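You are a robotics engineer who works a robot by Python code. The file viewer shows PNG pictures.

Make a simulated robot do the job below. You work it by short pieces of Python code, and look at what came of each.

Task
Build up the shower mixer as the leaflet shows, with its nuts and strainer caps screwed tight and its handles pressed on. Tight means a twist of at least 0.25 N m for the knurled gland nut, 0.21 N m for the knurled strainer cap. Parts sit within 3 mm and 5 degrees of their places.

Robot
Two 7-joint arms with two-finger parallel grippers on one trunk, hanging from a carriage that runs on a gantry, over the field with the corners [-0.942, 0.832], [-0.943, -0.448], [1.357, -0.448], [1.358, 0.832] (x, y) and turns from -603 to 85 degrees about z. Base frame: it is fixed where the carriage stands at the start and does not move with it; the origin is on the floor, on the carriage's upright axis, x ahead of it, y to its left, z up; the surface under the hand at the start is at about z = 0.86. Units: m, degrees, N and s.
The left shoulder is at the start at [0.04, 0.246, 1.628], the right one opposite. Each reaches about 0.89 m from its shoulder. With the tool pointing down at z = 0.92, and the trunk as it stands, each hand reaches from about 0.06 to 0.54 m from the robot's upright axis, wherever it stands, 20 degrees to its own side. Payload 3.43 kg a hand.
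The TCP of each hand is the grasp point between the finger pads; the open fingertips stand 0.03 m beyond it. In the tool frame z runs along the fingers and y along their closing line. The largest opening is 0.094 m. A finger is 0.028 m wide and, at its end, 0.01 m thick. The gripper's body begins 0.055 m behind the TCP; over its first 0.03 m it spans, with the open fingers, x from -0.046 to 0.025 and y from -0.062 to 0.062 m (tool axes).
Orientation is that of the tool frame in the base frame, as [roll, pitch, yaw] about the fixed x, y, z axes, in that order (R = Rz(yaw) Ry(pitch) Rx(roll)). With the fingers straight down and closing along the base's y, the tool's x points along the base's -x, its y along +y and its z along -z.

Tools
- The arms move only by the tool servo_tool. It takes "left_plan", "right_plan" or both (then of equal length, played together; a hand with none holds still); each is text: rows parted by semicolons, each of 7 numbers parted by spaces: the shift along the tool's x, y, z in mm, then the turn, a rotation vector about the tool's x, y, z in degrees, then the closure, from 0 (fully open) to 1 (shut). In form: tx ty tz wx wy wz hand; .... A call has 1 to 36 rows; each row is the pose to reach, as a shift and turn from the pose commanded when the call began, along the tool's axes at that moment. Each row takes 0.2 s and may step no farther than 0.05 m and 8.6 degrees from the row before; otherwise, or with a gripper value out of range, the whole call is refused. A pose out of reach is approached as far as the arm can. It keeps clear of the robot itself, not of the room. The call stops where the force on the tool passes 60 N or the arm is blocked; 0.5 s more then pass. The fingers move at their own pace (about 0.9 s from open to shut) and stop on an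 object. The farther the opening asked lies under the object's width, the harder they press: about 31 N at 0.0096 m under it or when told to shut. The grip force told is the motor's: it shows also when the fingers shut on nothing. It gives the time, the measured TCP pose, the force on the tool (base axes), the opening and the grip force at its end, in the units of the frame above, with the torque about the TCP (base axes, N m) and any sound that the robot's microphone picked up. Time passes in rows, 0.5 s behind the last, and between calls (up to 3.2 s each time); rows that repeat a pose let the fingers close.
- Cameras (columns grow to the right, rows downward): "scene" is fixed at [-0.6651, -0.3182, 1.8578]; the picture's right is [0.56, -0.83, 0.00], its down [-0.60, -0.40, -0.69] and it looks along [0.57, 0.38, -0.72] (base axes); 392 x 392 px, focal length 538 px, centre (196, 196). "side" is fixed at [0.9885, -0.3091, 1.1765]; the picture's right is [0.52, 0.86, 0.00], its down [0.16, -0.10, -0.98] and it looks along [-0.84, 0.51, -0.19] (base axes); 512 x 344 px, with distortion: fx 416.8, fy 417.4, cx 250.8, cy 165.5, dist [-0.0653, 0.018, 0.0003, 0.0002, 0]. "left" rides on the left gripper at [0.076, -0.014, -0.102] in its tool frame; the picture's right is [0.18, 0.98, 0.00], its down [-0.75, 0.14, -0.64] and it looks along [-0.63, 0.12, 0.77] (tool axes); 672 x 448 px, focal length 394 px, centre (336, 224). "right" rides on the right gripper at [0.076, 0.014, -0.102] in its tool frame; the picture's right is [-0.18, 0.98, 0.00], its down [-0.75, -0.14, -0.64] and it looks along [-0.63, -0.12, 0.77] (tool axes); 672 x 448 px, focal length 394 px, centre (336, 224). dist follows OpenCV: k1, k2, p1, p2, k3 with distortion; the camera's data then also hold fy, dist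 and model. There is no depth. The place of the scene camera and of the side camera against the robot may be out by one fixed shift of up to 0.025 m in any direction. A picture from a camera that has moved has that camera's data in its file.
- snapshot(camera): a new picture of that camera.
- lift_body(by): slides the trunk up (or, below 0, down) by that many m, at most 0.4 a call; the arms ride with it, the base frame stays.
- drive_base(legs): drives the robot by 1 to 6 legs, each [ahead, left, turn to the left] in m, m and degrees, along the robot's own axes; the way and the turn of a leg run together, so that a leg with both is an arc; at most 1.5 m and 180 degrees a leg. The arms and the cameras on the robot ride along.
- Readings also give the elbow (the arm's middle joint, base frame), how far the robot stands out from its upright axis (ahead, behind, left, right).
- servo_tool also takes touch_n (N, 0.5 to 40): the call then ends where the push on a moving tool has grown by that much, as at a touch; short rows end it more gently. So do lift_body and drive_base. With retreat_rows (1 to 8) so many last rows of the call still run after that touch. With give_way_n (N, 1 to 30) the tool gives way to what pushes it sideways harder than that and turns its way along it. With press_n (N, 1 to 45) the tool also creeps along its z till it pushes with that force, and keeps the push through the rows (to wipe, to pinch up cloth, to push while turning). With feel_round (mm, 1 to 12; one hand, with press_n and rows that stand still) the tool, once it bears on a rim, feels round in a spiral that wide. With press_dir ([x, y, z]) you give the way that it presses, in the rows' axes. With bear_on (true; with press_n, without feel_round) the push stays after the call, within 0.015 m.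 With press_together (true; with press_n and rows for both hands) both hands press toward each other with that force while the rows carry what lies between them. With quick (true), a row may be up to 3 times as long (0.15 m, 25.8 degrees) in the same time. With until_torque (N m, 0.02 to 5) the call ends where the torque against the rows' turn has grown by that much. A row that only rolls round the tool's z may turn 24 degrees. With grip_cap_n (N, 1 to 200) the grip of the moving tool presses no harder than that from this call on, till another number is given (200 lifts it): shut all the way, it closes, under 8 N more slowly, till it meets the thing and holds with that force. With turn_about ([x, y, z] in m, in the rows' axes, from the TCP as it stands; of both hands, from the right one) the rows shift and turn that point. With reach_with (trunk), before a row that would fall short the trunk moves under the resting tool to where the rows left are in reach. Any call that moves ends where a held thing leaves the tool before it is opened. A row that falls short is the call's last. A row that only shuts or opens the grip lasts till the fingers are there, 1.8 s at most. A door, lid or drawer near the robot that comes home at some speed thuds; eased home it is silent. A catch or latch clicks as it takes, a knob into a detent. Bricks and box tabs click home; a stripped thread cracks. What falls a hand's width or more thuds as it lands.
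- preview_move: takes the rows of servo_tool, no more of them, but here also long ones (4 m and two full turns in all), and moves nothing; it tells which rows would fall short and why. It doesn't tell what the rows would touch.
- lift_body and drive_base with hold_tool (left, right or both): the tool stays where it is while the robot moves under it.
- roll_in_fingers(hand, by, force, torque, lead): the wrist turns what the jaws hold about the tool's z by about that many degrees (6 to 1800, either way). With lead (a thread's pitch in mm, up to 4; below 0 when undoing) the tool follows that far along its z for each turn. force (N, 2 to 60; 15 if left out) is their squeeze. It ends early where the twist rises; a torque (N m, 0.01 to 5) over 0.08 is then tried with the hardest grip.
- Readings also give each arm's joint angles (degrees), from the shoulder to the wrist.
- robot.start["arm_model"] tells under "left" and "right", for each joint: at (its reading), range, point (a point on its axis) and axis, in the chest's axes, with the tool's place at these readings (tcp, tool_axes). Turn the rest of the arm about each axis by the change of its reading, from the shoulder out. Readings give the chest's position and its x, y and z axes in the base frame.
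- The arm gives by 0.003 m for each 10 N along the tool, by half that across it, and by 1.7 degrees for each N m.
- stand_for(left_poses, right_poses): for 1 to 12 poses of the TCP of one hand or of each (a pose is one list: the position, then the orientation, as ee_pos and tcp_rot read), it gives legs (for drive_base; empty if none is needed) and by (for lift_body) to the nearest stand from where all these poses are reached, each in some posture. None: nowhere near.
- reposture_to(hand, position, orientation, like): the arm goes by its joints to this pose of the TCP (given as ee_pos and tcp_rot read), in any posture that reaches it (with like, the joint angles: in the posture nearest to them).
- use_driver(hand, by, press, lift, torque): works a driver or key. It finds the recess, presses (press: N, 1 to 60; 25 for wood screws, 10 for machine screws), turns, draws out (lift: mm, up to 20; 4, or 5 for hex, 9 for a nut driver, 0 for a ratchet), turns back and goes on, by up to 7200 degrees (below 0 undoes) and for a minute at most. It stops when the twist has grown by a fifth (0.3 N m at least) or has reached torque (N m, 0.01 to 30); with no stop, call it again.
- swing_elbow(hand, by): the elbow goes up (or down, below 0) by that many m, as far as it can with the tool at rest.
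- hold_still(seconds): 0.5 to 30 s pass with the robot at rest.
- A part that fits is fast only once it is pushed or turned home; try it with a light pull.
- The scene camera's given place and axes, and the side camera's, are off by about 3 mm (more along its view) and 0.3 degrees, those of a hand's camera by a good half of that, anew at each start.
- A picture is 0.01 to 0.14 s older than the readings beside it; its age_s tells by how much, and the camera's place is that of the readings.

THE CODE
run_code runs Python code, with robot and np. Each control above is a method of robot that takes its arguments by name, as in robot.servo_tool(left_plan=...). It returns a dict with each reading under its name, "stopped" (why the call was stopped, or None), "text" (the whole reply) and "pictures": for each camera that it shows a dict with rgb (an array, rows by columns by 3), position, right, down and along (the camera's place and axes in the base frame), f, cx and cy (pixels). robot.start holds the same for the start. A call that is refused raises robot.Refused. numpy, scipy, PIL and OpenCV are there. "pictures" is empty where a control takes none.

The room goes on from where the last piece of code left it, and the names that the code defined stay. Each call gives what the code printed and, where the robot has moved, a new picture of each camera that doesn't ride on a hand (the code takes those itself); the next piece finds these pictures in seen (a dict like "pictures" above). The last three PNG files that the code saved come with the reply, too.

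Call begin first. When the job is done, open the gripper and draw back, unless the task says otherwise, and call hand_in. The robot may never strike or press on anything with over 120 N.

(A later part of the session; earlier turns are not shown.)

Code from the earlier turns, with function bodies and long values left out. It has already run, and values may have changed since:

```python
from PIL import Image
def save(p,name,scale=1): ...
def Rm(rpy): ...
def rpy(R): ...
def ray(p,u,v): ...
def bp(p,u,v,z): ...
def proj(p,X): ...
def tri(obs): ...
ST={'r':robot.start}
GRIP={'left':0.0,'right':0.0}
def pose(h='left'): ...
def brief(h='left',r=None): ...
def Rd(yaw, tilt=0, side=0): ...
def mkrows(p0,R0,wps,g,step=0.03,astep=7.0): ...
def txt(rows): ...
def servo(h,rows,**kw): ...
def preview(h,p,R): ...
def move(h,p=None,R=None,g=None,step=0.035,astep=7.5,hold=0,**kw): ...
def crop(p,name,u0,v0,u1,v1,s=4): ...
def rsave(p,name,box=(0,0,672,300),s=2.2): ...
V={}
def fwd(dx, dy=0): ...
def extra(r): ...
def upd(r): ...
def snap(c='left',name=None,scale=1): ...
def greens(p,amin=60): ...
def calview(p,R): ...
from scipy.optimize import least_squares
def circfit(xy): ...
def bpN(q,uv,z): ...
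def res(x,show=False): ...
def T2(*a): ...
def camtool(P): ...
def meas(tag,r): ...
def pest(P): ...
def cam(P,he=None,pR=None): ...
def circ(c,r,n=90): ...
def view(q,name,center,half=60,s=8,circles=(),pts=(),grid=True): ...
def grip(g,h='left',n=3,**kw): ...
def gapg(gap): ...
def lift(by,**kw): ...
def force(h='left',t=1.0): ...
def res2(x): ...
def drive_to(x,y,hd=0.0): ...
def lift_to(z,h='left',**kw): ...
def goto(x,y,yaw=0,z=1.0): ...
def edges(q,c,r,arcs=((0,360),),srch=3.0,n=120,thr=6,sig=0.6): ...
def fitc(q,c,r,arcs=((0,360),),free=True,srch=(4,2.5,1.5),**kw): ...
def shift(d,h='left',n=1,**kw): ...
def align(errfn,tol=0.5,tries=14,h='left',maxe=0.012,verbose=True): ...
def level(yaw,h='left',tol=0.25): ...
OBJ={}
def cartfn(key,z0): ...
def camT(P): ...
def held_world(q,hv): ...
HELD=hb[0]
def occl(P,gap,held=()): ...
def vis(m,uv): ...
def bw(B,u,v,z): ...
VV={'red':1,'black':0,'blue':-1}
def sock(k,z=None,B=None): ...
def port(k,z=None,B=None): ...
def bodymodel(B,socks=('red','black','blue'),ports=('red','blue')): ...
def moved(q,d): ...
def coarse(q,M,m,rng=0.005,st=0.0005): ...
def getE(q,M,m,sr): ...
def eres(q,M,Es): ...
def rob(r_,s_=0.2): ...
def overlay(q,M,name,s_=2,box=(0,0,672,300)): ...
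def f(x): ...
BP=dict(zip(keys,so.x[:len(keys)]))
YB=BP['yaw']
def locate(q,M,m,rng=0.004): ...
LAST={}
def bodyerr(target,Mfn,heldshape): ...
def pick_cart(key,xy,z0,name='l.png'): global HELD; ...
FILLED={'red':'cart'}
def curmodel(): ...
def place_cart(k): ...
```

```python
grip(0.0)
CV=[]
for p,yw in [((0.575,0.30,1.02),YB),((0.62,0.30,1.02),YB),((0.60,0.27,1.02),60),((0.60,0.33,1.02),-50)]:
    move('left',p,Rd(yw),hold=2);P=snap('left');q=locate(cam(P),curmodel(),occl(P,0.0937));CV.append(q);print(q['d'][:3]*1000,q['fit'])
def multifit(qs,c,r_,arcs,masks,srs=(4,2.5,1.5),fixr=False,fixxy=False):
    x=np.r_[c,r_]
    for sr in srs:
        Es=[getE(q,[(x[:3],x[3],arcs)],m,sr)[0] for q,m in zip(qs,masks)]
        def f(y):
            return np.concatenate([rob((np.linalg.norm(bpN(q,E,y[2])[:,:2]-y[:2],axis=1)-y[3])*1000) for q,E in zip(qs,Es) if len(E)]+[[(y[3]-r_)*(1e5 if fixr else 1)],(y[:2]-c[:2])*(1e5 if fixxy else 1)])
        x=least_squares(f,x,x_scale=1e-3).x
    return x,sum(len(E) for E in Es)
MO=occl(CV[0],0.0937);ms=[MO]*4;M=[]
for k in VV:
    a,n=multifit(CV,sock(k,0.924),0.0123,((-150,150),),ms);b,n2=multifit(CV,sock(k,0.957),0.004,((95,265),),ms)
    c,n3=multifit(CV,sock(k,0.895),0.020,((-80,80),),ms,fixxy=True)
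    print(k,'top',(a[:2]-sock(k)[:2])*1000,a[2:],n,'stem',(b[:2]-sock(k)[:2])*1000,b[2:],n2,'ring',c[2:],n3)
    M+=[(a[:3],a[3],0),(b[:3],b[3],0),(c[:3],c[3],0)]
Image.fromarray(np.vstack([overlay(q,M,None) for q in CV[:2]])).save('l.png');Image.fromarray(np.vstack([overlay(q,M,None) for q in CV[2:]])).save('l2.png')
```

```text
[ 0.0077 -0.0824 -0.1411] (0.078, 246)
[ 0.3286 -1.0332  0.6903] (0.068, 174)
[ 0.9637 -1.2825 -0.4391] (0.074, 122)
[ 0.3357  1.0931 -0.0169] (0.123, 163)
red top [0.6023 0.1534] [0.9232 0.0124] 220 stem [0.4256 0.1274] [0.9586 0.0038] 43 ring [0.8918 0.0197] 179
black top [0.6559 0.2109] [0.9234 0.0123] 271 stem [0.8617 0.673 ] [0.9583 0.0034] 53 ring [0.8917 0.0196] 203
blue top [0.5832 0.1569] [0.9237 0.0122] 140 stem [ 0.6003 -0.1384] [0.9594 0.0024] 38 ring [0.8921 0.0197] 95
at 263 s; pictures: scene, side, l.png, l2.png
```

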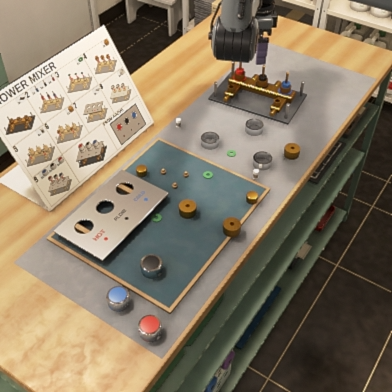

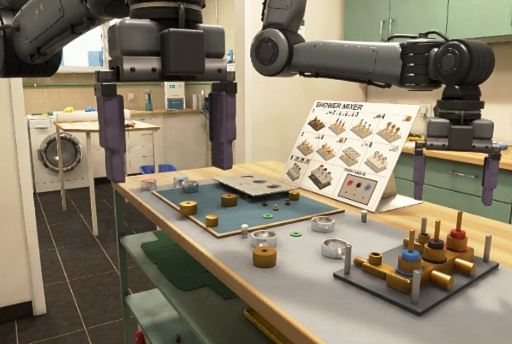

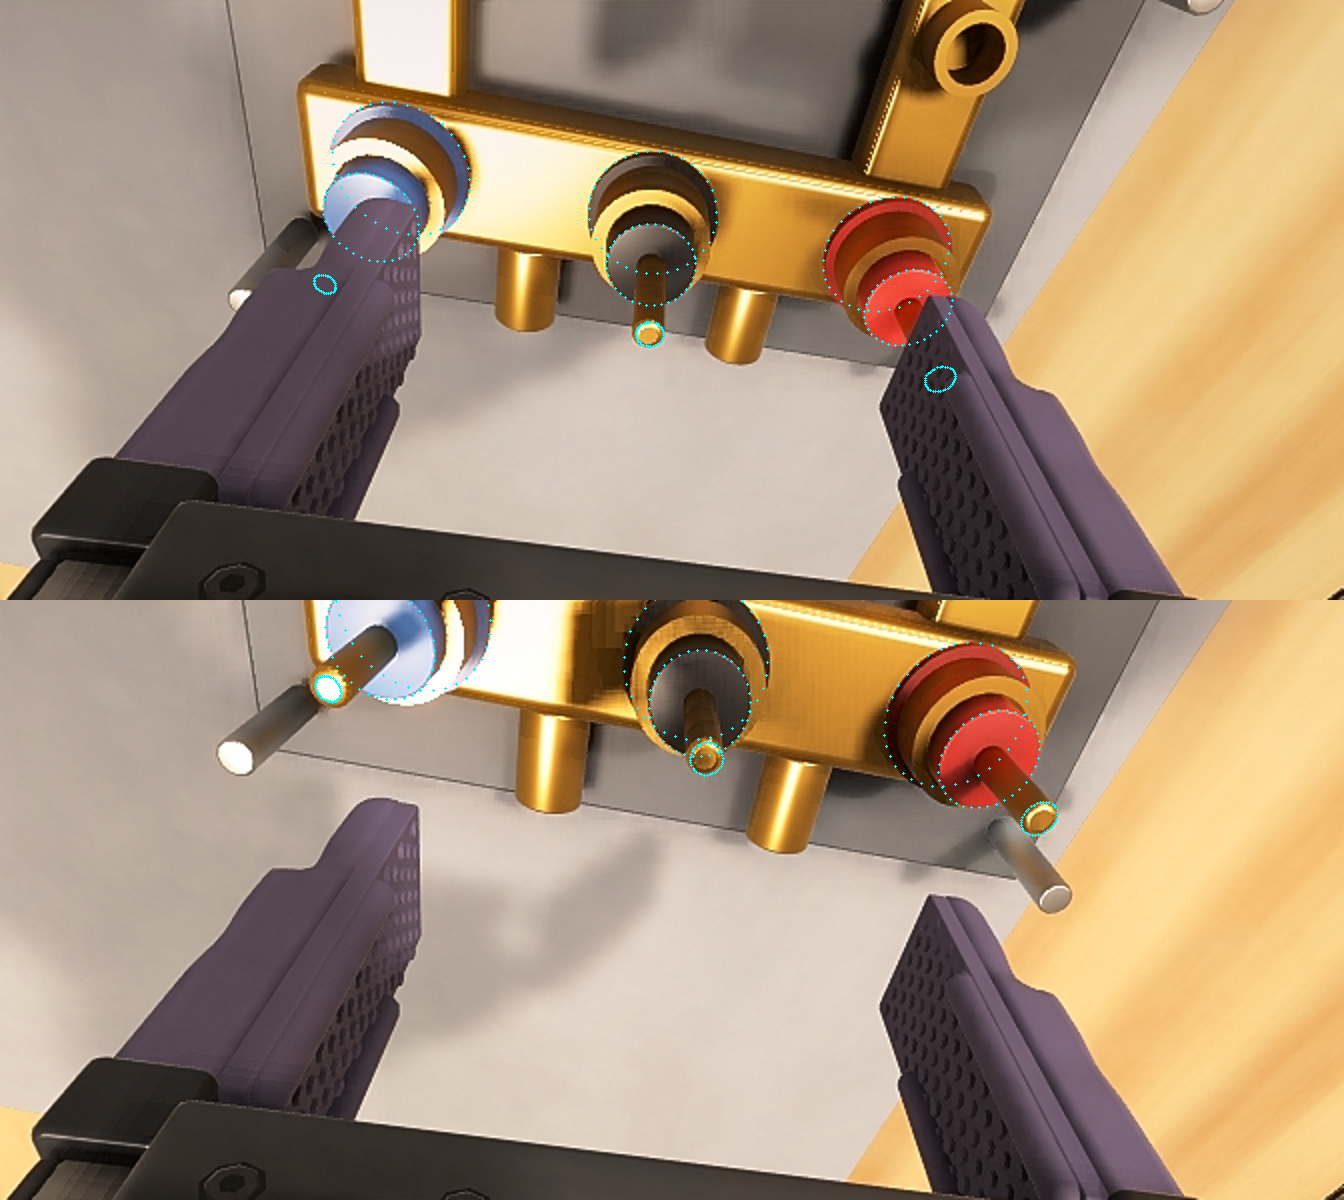

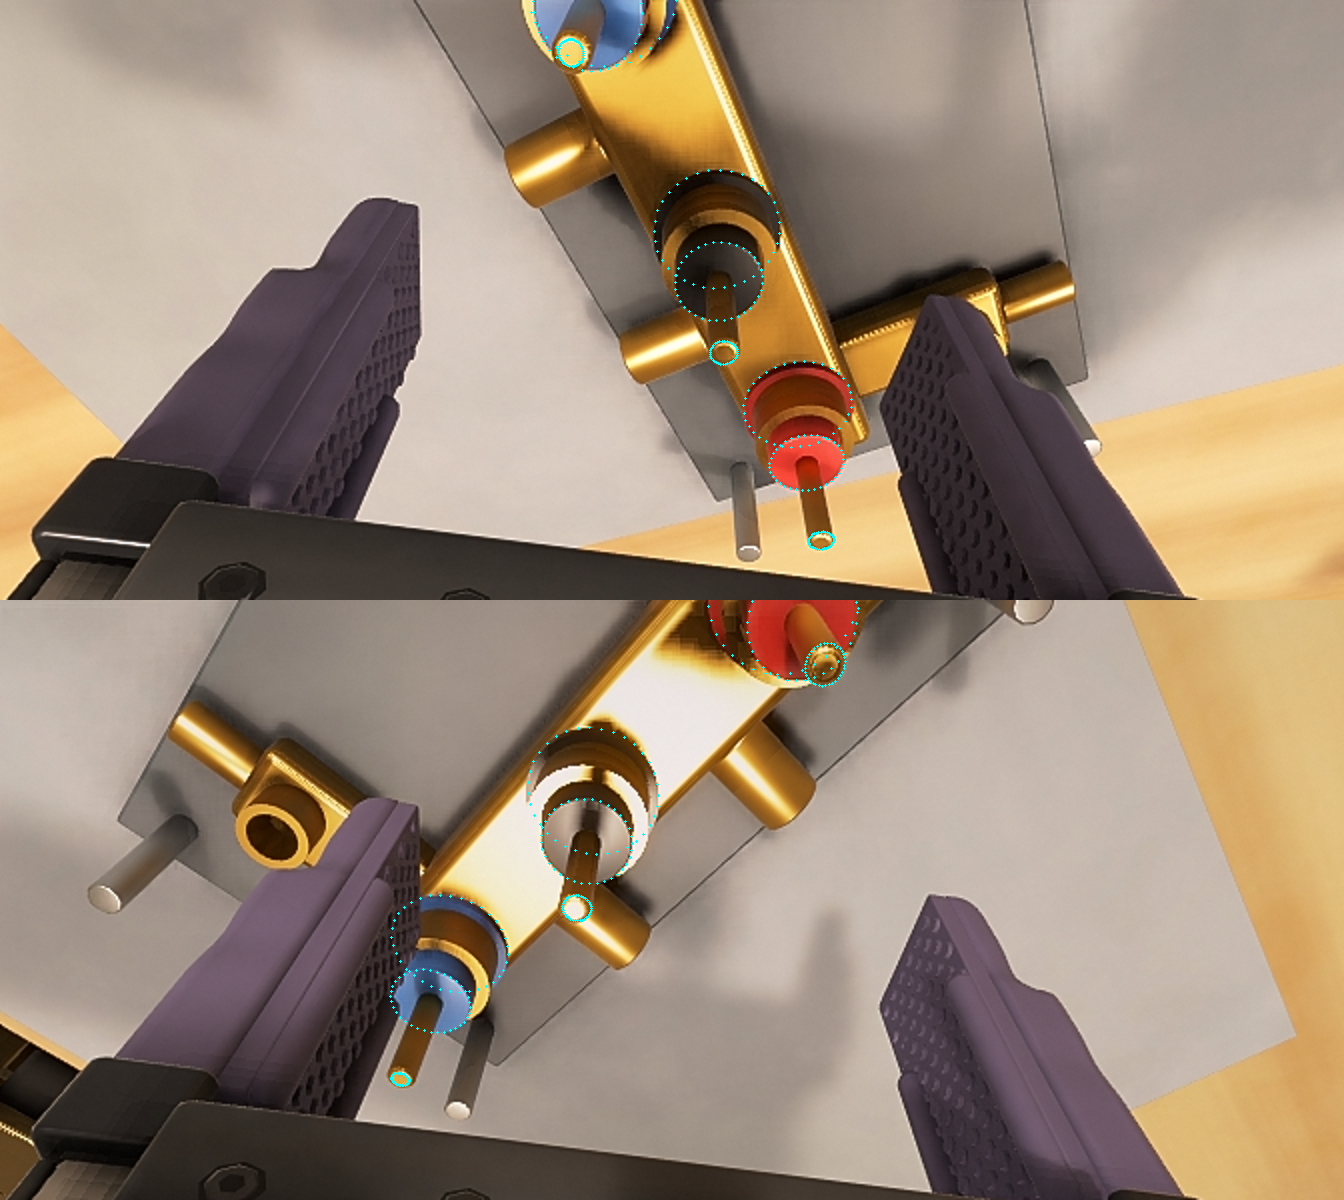

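```python
AX={k:sock(k)[:2]+[0.0005,0.00015] for k in VV}
ZC=0.9234;ZST=0.9585
def curmodel():
    M=bodymodel(BP,socks=[],ports=[k for k in('red','blue') if 'p'+k not in FILLED])
    for k in VV:
        v=FILLED[k]
        M.append((sock(k,0.8918),0.0197,((-75,75),)))
        if v in('cart','washer'): M.append((sock(k),BP['ro'],((-85,85),)))
        if v=='cart': M.append((np.r_[AX[k],ZC],0.0123,((-150,150),)))
        if v=='washer': M.append((np.r_[AX[k],ZC+0.003],0.0125,((-150,150),)))
    return M
def washerpos(q,xy,z):
    best=None
    for g in greens(q):
        c,rad=circfit(bpN(q,g['pts'],z)[:,:2])
        if np.linalg.norm(c-xy)<0.02: best=c
    c,rad,e,n=fitc(q,np.r_[best,z],0.0125,srch=(2.5,1.5),arcs=((70,290),),free=False)
    return c[:2]
def pick_washer(xy,z0,yaw=0,off=(0,0),gap=0.036):
    global HELD
    xy=np.array(xy)
    if pose()[0][2]<1.015: lift_to(1.02)
    move('left',None,Rd(yaw)) 
    goto(xy[0],xy[1],yaw,1.02);level(yaw,tol=0.2)
    grip(gapg(gap));lift_to(z0+0.062)
    q,e=align(lambda q:washerpos(q,xy,z0+0.003)+off-q['p'][:2],0.6)
    print(washerpos(q,xy,z0+0.003))
    im1=view(q,None,np.r_[xy,z0],half=60,s=5,circles=[(np.r_[washerpos(q,xy,z0+0.003),z0+0.003],0.0125)])
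    r=lift(-0.04,touch_n=3);brief()
    P=snap('left');z1=pest(P)[0][2];print('touch z',z1-0.03)
    im2=view(cam(P),None,np.r_[xy,z0],half=60,s=5)
    Image.fromarray(np.hstack([im1,im2])).save('l.png')
    return z1
def close_washer():
    global HELD
    grip(1.0,n=2,grip_cap_n=12);brief()
    lift(0.02);brief()
    P=snap('left');qt=camT(P);hb=fitc(qt,[0,0,-0.027],0.0125,arcs=((-50,50),(120,240)),free=False,srch=(8,3,1.5));hi=fitc(qt,hb[0],0.0047,srch=(3,1.5),arcs=((-100,100),))
    print('held',hb,hi);HELD=hb[0]
    view(qt,'l2.png',HELD,half=60,s=8,circles=[hb[:2],hi[:2]])
z1=pick_washer((0.3097,0.233),0.860)
if abs(z1-0.89)<0.002: close_washer()
```

```text
align [[-0.3, 1.5], [-0.1, 0.6]]
[0.3109 0.2331]
  >> stopped: the force on the tool changed by as much as was asked; the commanded pose is now the measured one
t 276.8 left [0.3101, 0.2312, 0.8908] [179.9, 0.0, -179.9] F [-0.5, -0.5, -0.1] M [-0.02, 0.0, -0.01] gap 0.0361 gf 0.0 stop the force on the tool changed by as much as was asked; the commanded pose is now the measured one {}
touch z 0.8607612419872432
t 278.4 left [0.31, 0.2312, 0.8906] [179.9, 0.1, -179.9] F [1.3, -0.6, 0.3] M [0.0, 0.02, 0.02] gap 0.0232 gf 9.3 stop None {}
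t 279.3 left [0.3106, 0.2325, 0.9108] [179.9, 0.1, -179.9] F [0.4, -0.5, 0.3] M [0.0, 0.0, 0.0] gap 0.0232 gf 10.1 stop None {}
held (array([-0.0002, -0.0003, -0.027 ]), 0.0125, 0.06860808619685126, 43) (array([-0.0001, -0.0002, -0.027 ]), np.float64(0.004535011075181946), 0.0537123269978056, 67)
at 279 s; pictures: scene, side, l.png, l2.png
```

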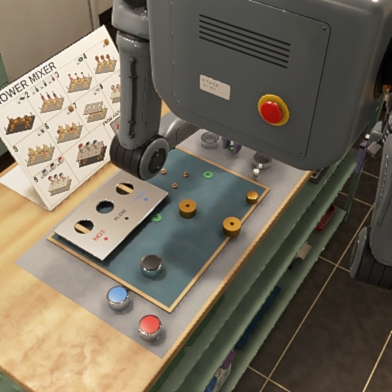

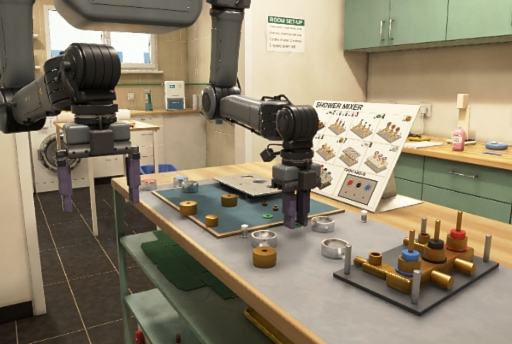

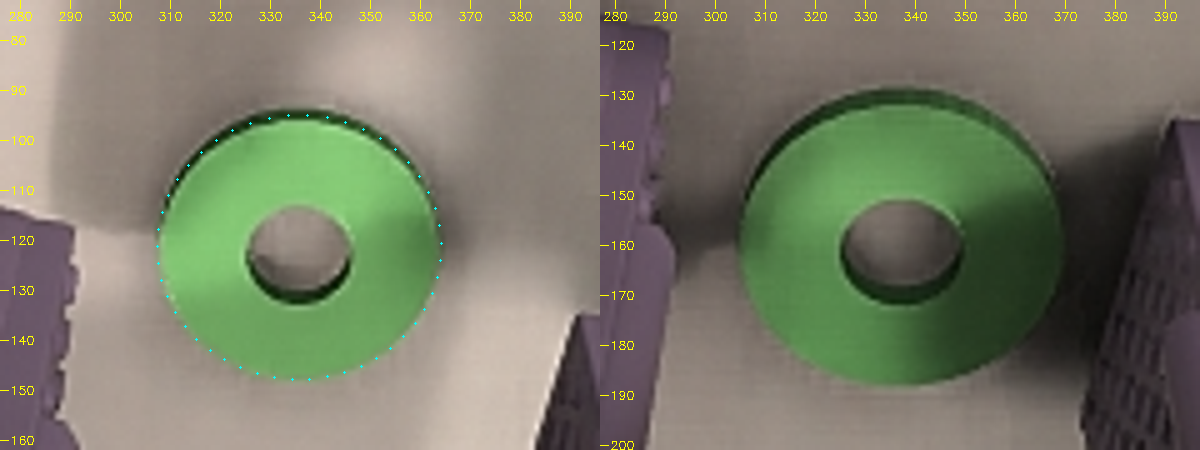

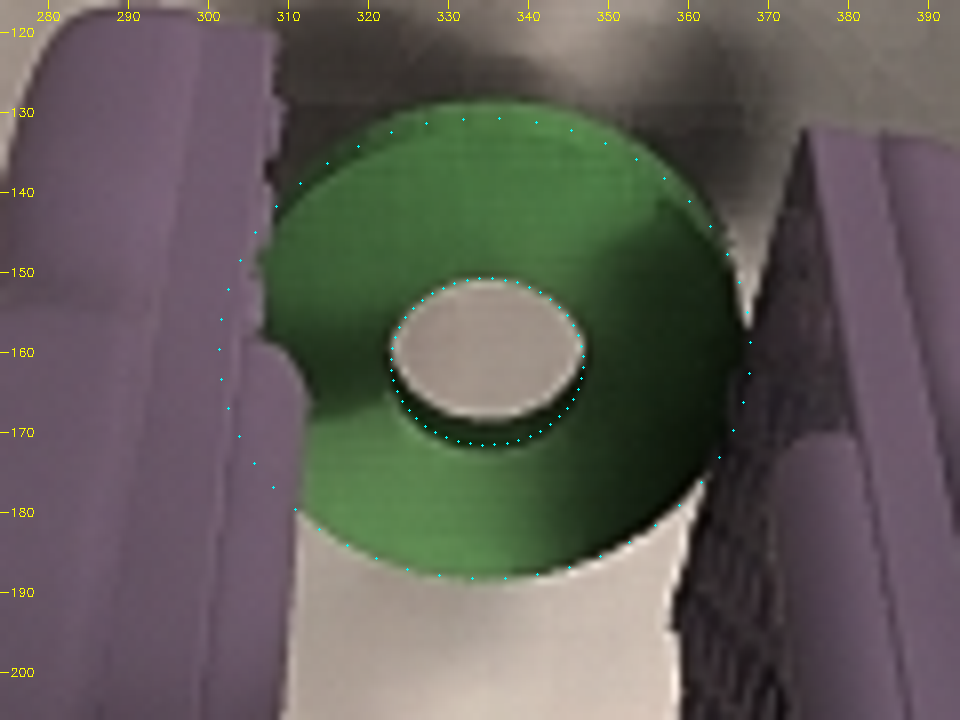

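```python
HELD=np.array([-0.00015,-0.00025,-0.027])
def hover_washer(k):
    t=np.r_[AX[k],ZST]
    lift_to(1.03);move('left',None,Rd(YB));goto(t[0],t[1],YB,1.03);level(YB)
    lift_to(ZST+0.030+0.004)
    q,e=align(bodyerr(t,curmodel,[(HELD-[0,0,0.003],0.0125,0.003)]),0.3)
    q2=LAST['q'];print(q2['d'][:3]*1000,q2['fit'],held_world(q2,HELD),t)
    overlay(q2,curmodel(),'l.png');view(q2,'l2.png',t,half=50,s=8,circles=[(t-[0,0,0.001],0.004),(held_world(q2,HELD),0.0046,(255,255,0))])
hover_washer('red')
```

```text
align [[2.3, 1.4], [0.2, -0.0]]
[-0.29   -0.1829  0.234 ] (0.061, 399) [0.5913 0.3759 0.9659] [0.5915 0.3758 0.9585]
at 288 s; pictures: scene, side, l.png, l2.png
```

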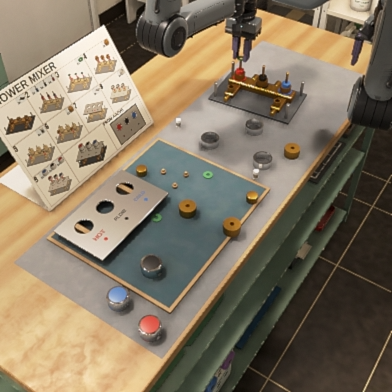

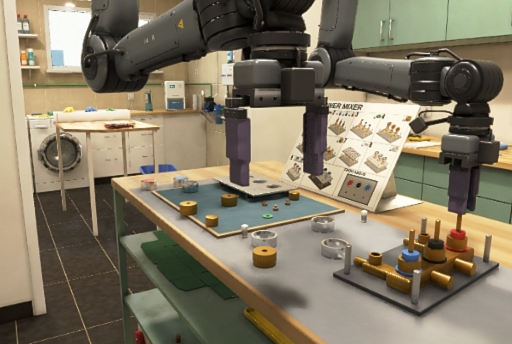

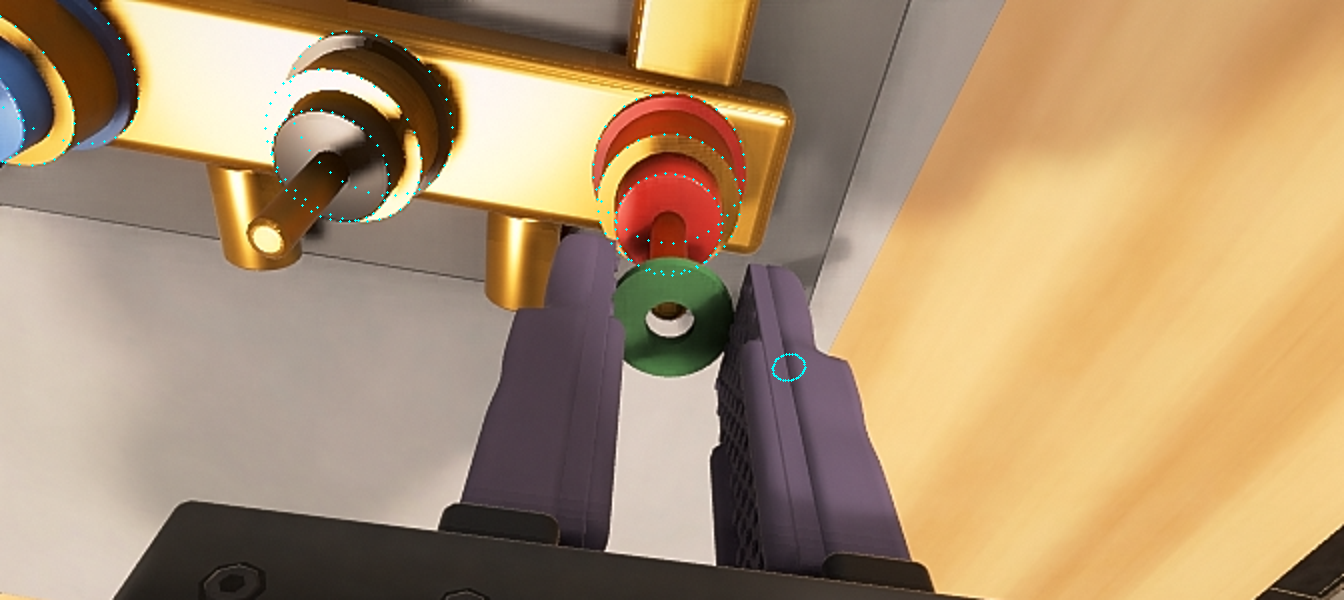

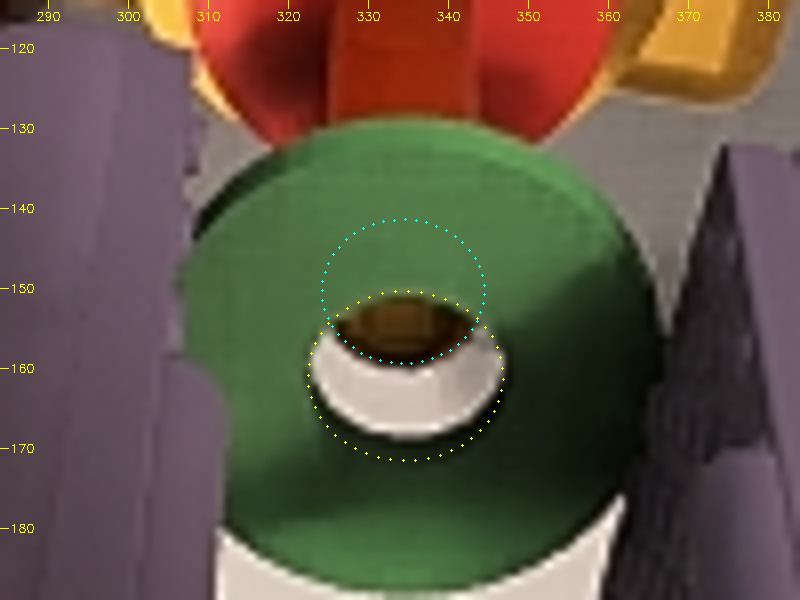

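```python
def drop_washer(k):
    r=lift(-0.012,touch_n=2.5);brief()
    q=cam(snap('left'));im1=view(q,None,held_world(q,HELD),half=50,s=6)
    if r['stopped']:
        Image.fromarray(im1).save('l.png');return False
    r=lift(-0.033,touch_n=2.5);brief()
    q=cam(snap('left'));im2=view(q,None,held_world(q,HELD),half=50,s=6);zz=held_world(q,HELD)[2];print('washer top',zz)
    Image.fromarray(np.hstack([im1,im2])).save('l.png')
    if zz>ZC+0.006: return False
    grip(gapg(0.036));lift(0.045);FILLED[k]='washer'
    overlay(cam(snap('left')),[],'l2.png');return True
drop_washer('red')
```

```text
t 288.8 left [0.5912, 0.3753, 0.9804] [180.0, 0.0, -173.9] F [-0.3, 0.1, -0.5] M [-0.04, 0.05, 0.01] gap 0.0231 gf 12.7 stop None {}
  >> stopped: the force on the tool changed by as much as was asked; the commanded pose is now the measured one
t 291.1 left [0.5922, 0.3765, 0.9564] [180.0, 0.0, -174.0] F [0.5, -0.5, -0.3] M [0.0, 0.01, 0.0] gap 0.0225 gf 11.5 stop the force on the tool changed by as much as was asked; the commanded pose is now the measured one {}
washer top 0.9289255957068532
at 293 s; pictures: scene, side, l.png, l2.png
```

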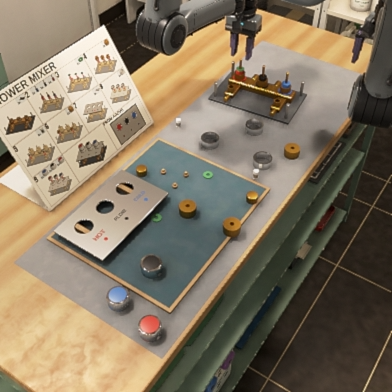

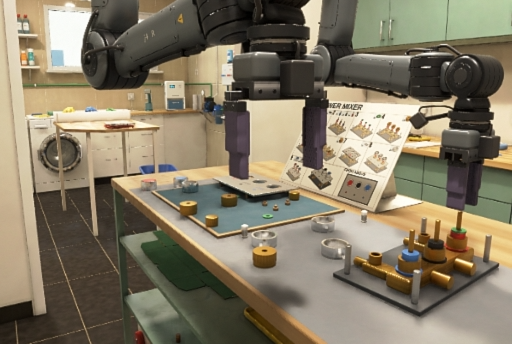

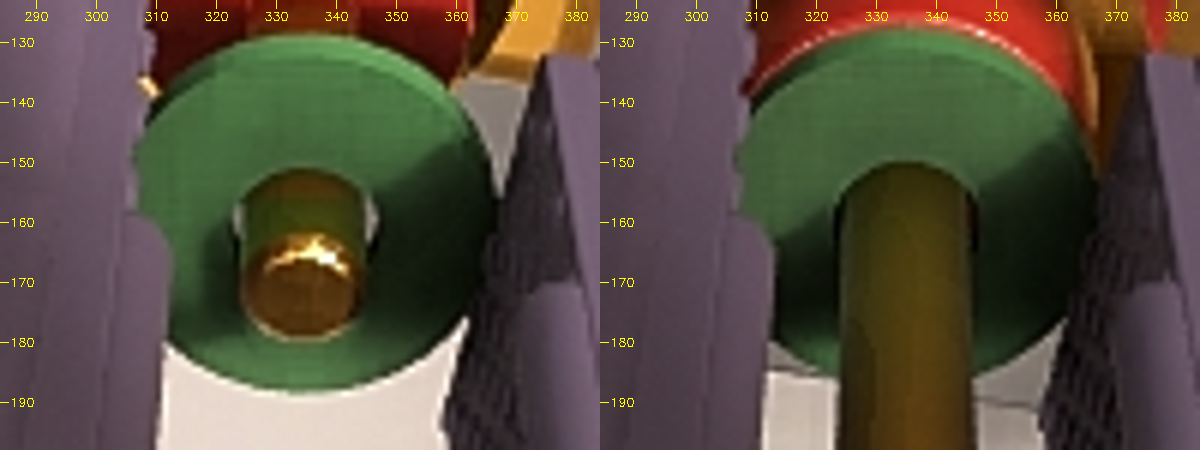

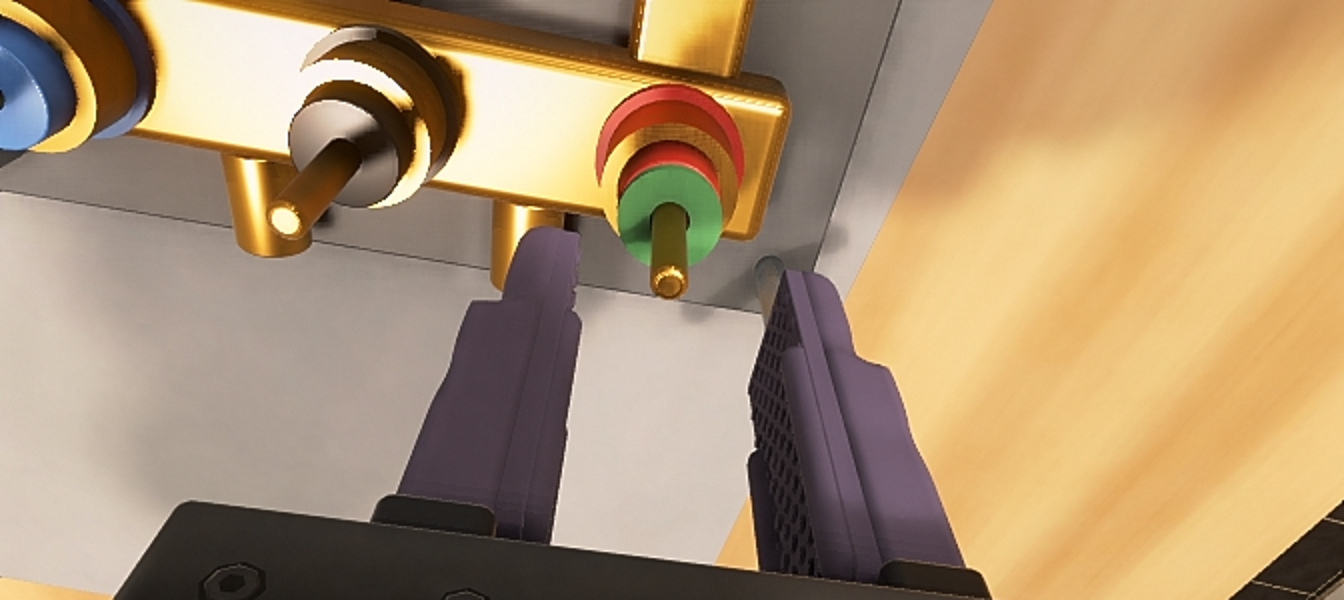

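```python
print('pins',[bp(cam(V['a3']),u/2,v/2,0.878)[:2] for u,v in [(573,428),(694,497),(559,530)]])
z1=pick_washer((0.1971,0.2361),0.868)
if abs(z1-0.898)<0.0025: close_washer()
```

```text
pins [array([0.1122, 0.283 ]), array([0.1363, 0.3372]), array([0.1605, 0.2828])]
align [[0.7, -2.3], [0.8, -0.1], [-0.6, -0.5], [0.5, 0.4], [0.6, 0.3]]
[0.1975 0.2353]
  >> stopped: the force on the tool changed by as much as was asked; the commanded pose is now the measured one
t 305.9 left [0.1965, 0.2354, 0.897] [-180.0, 0.0, 179.7] F [0.0, 0.2, 0.5] M [0.0, -0.01, 0.01] gap 0.0366 gf 0.0 stop the force on the tool changed by as much as was asked; the commanded pose is now the measured one {}
touch z 0.8679770379211208
t 308.0 left [0.1964, 0.2349, 0.8976] [-180.0, 0.0, 179.8] F [0.0, 0.2, -0.4] M [0.02, 0.02, -0.01] gap 0.0237 gf 10.5 stop None {}
t 308.9 left [0.1948, 0.2349, 0.9178] [-180.0, 0.0, 179.8] F [0.2, -0.5, -0.5] M [-0.01, 0.02, -0.01] gap 0.0237 gf 10.7 stop None {}
held (array([-0.0009, -0.0004, -0.027 ]), 0.0125, 0.08101266008076792, 51) (array([-0.0009, -0.0002, -0.027 ]), np.float64(0.004549030417120681), 0.05738156085023909, 67)
at 309 s; pictures: scene, side, l.png, l2.png
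```

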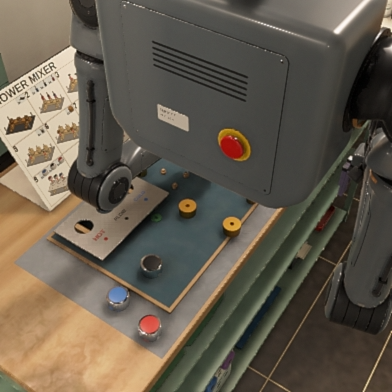

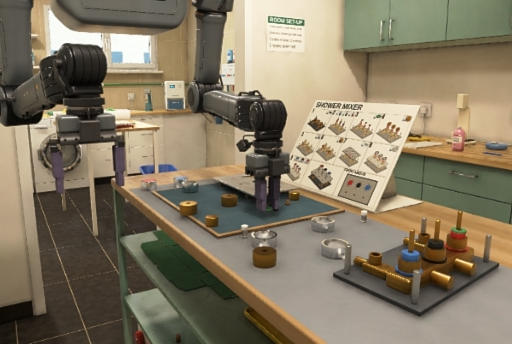

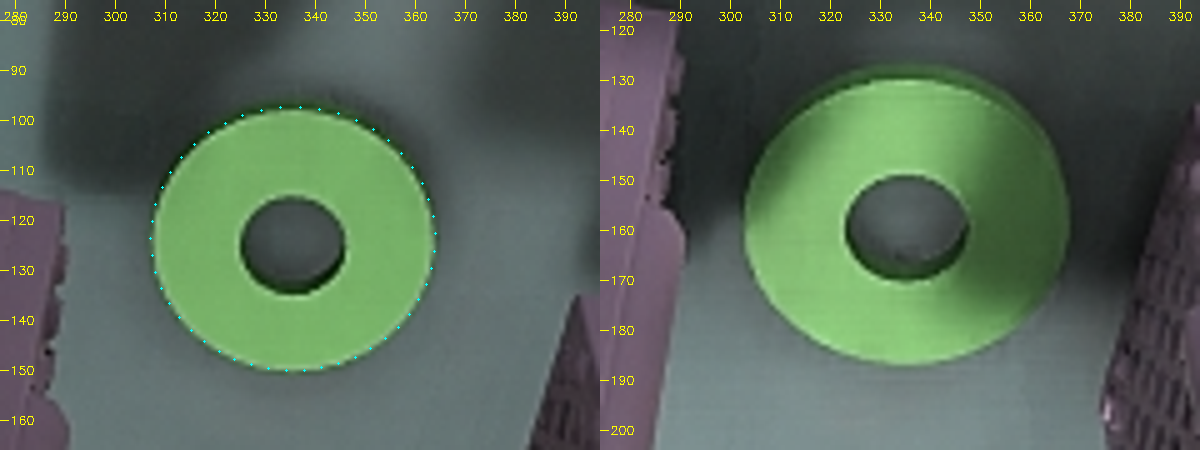

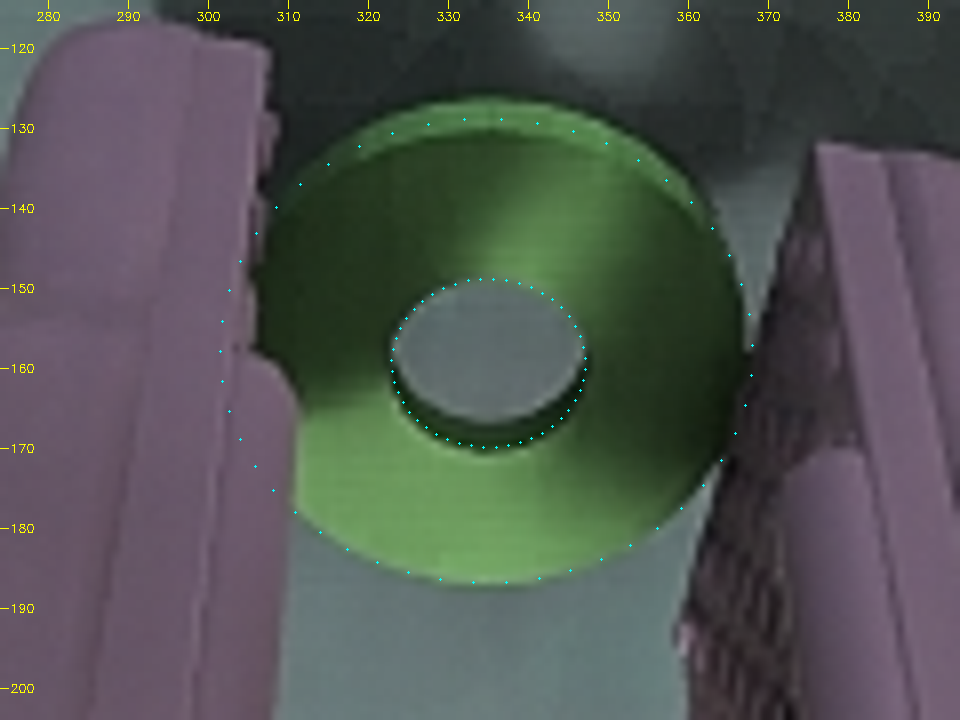

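```python
HELD=np.array([-0.0009,-0.00025,-0.027])
hover_washer('black')
print(drop_washer('black'))
```

```text
align [[-2.3, 0.1], [-0.6, 0.0], [-0.5, 0.2], [0.0, -0.7], [0.9, -0.0], [0.3, 0.9], [0.9, -0.3], [-0.7, 0.3], [-0.6, 0.2], [0.7, -0.1], [-0.8, 0.1], [-0.7, 0.1], [-0.1, -0.8], [-0.4, -0.4]]
[ 0.7163 -0.0731 -0.0802] (0.107, 539) [0.5998 0.3016 0.9657] [0.5995 0.3013 0.9585]
t 324.8 left [0.6001, 0.3012, 0.9807] [-180.0, 0.0, -174.0] F [0.4, 0.0, 0.2] M [0.01, 0.0, 0.01] gap 0.0237 gf 10.0 stop None {}
  >> stopped: the force on the tool changed by as much as was asked; the commanded pose is now the measured one
t 327.0 left [0.5999, 0.3008, 0.9568] [-180.0, 0.0, -174.1] F [-0.1, -1.1, 0.6] M [-0.01, -0.01, 0.01] gap 0.0238 gf 10.7 stop the force on the tool changed by as much as was asked; the commanded pose is now the measured one {}
washer top 0.9291955371735681
True
at 329 s; pictures: scene, side, l.png, l2.png
```

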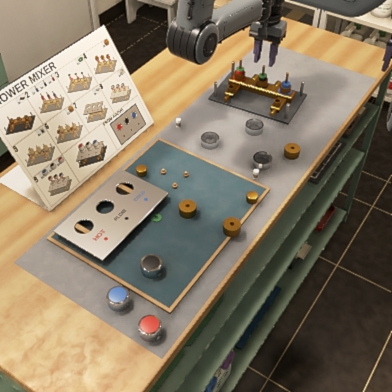

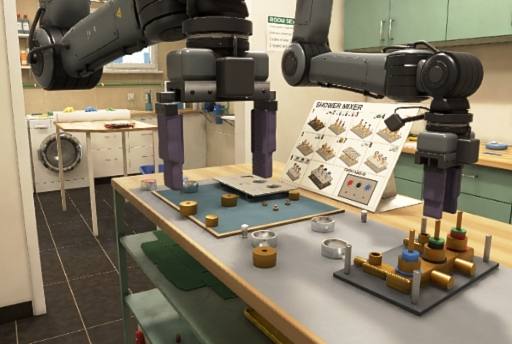

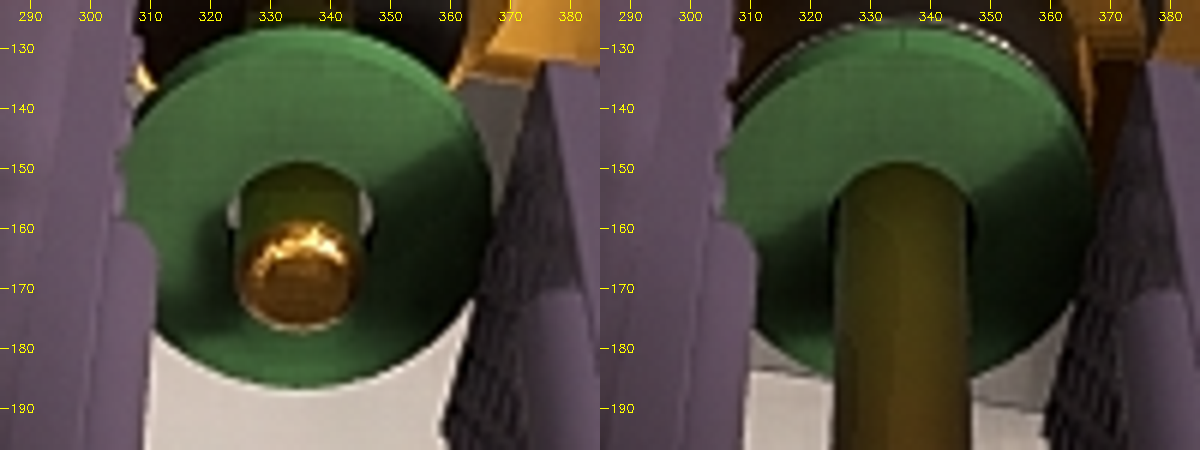

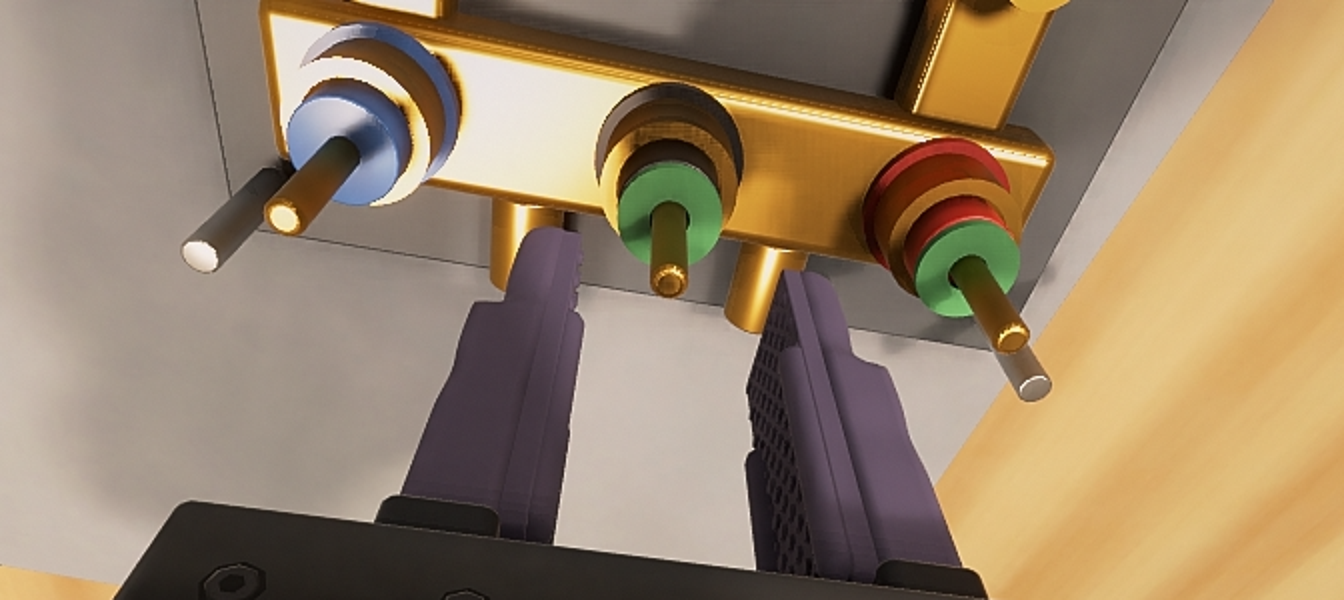

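```python
def align(errfn,tol=0.5,tries=20,h='left',maxe=0.012,verbose=True):
    hist=[];cum=np.zeros(2);log=[]
    for i in range(tries):
        q=cam(snap(h));e=np.array(errfn(q))[:2];log.append((e*1000).round(1).tolist())
        if np.linalg.norm(e)>maxe: print('ALIGN: large error',e);raise RuntimeError('align')
        if np.linalg.norm(e)*1000<tol*(1+0.05*i) or i==tries-1: break
        hist.append(cum+e)
        want=np.mean(hist[-3:],0);d=want-cum
        if np.linalg.norm(d)<0.00045: d=d/max(np.linalg.norm(d),1e-6)*0.00045
        shift([d[0],d[1],0],h);cum+=d
    if verbose: print('align',log)
    return q,e
lift_to(1.03);goto(0.004,0.25,0,1.03);move('left',[0.004,0.25,1.0],Rd(90));level(90);print(ST['r']['left_joint angles'])
lift_to(0.94)
P=snap('left','l.png',2);q=cam(P);print(washerpos(q,np.array([0.004,0.256]),0.871),q['p']);V['w3']=P
```

```text
[-17.2, -1.7, -7.1, 102.4, 39.0, -84.4, 57.1]
[0.0019 0.257 ] [0.004  0.2497 0.9389]
at 339 s; pictures: scene, side, l.png
```

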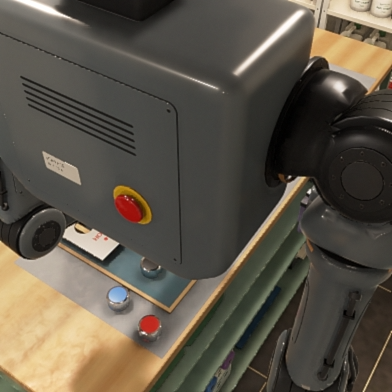

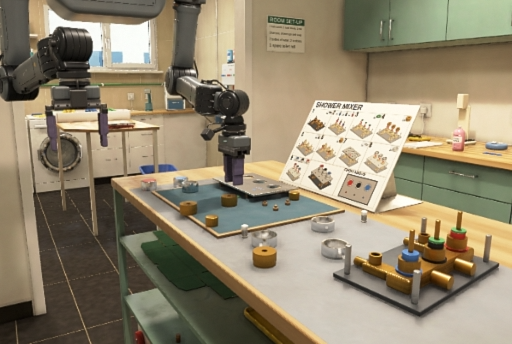

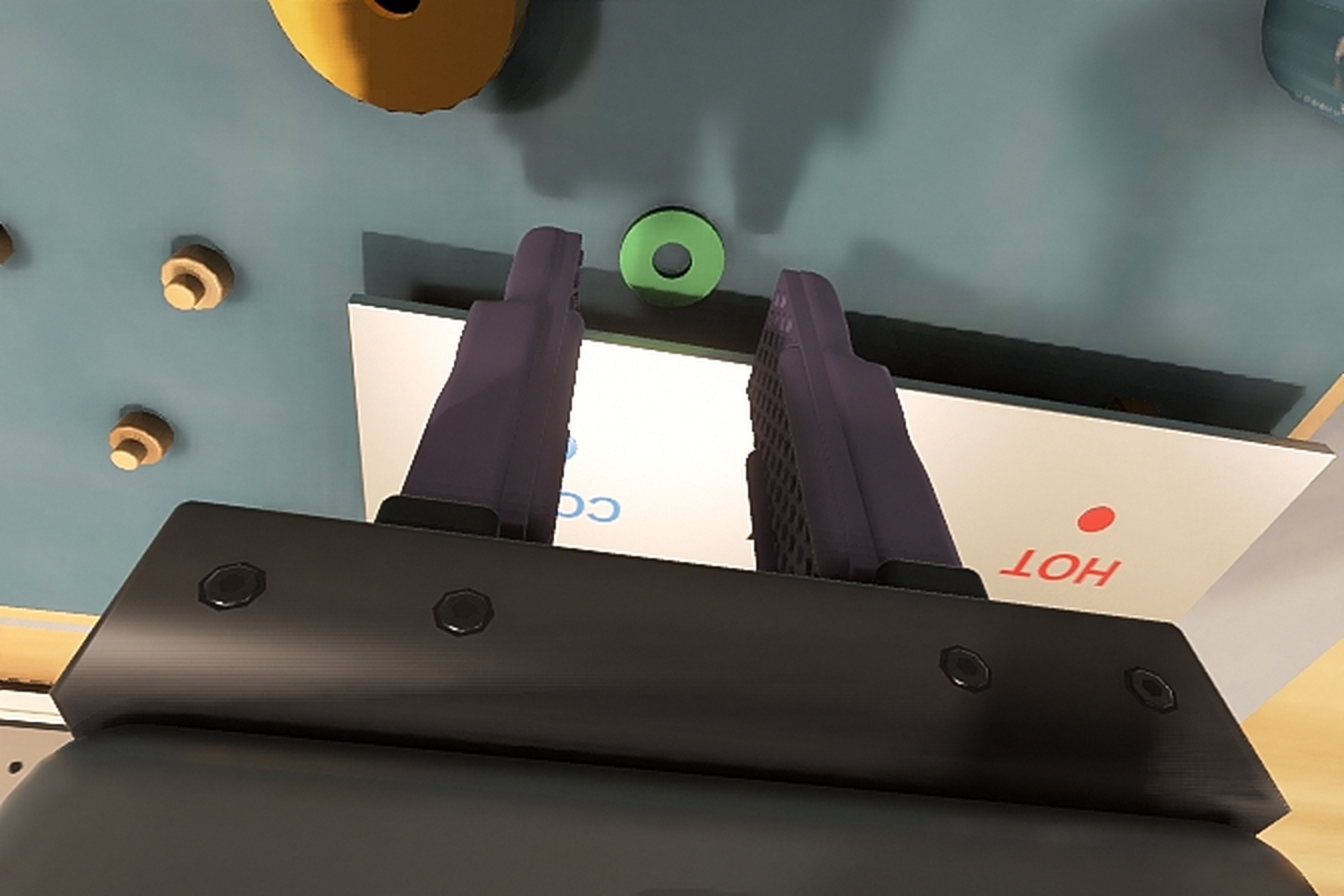

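```python
print([bp(q,u/2,v/2,0.888) for u,v in [(348,302),(660,352),(1335,455)]])
xy=np.array([0.0019,0.257]);off=np.array([0,-0.0035])
q,e=align(lambda q:washerpos(q,xy,0.871)+off-q['p'][:2],0.6)
r=lift(-0.05,touch_n=3);brief();z1=pest(snap('left'))[0][2];print(z1)
snap('left','l.png',2)
if abs(z1-0.898)<0.0025:
    grip(1.0,n=2,grip_cap_n=12);brief();lift(0.03);brief()
    P=snap('left');qt=camT(P);hb=fitc(qt,[0.0035,0,-0.027],0.0125,arcs=((-50,50),(120,240)),free=False,srch=(6,3,1.5));hi=fitc(qt,hb[0],0.0046,srch=(3,1.5),arcs=((-100,100),))
    print('held',hb,hi);HELD=0.5*(hb[0]+hi[0])
    view(qt,'l2.png',HELD,half=60,s=8,circles=[hb[:2],hi[:2]])
```

```text
[array([0.0715, 0.271 , 0.888 ]), array([0.0021, 0.2717, 0.888 ]), array([-0.1745,  0.2719,  0.888 ])]
align [[-2.1, 3.8], [-0.2, 1.5], [-0.9, 0.7], [-0.4, -0.5]]
  >> stopped: the force on the tool changed by as much as was asked; the commanded pose is now the measured one
t 343.7 left [0.0021, 0.2564, 0.8993] [179.8, -0.1, -90.0] F [-0.3, -0.6, 0.6] M [0.01, -0.01, -0.02] gap 0.0357 gf 0.5 stop the force on the tool changed by as much as was asked; the commanded pose is now the measured one {}
0.8987271412509261
t 345.2 left [0.0021, 0.2563, 0.8994] [179.8, -0.1, -90.0] F [-0.1, -0.5, 0.1] M [0.02, 0.04, 0.0] gap 0.0243 gf 11.2 stop None {}
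t 346.2 left [0.0021, 0.2557, 0.9274] [179.8, -0.1, -90.0] F [0.3, 1.2, 0.8] M [0.01, -0.05, 0.01] gap 0.0243 gf 11.4 stop None {}
held (array([ 0.0018, -0.0002, -0.027 ]), 0.0125, 0.1503811894551007, 57) (array([ 0.0023, -0.0001, -0.027 ]), np.float64(0.004620490717346964), 0.03722515579328636, 67)
at 346 s; pictures: scene, side, l.png, l2.png
```

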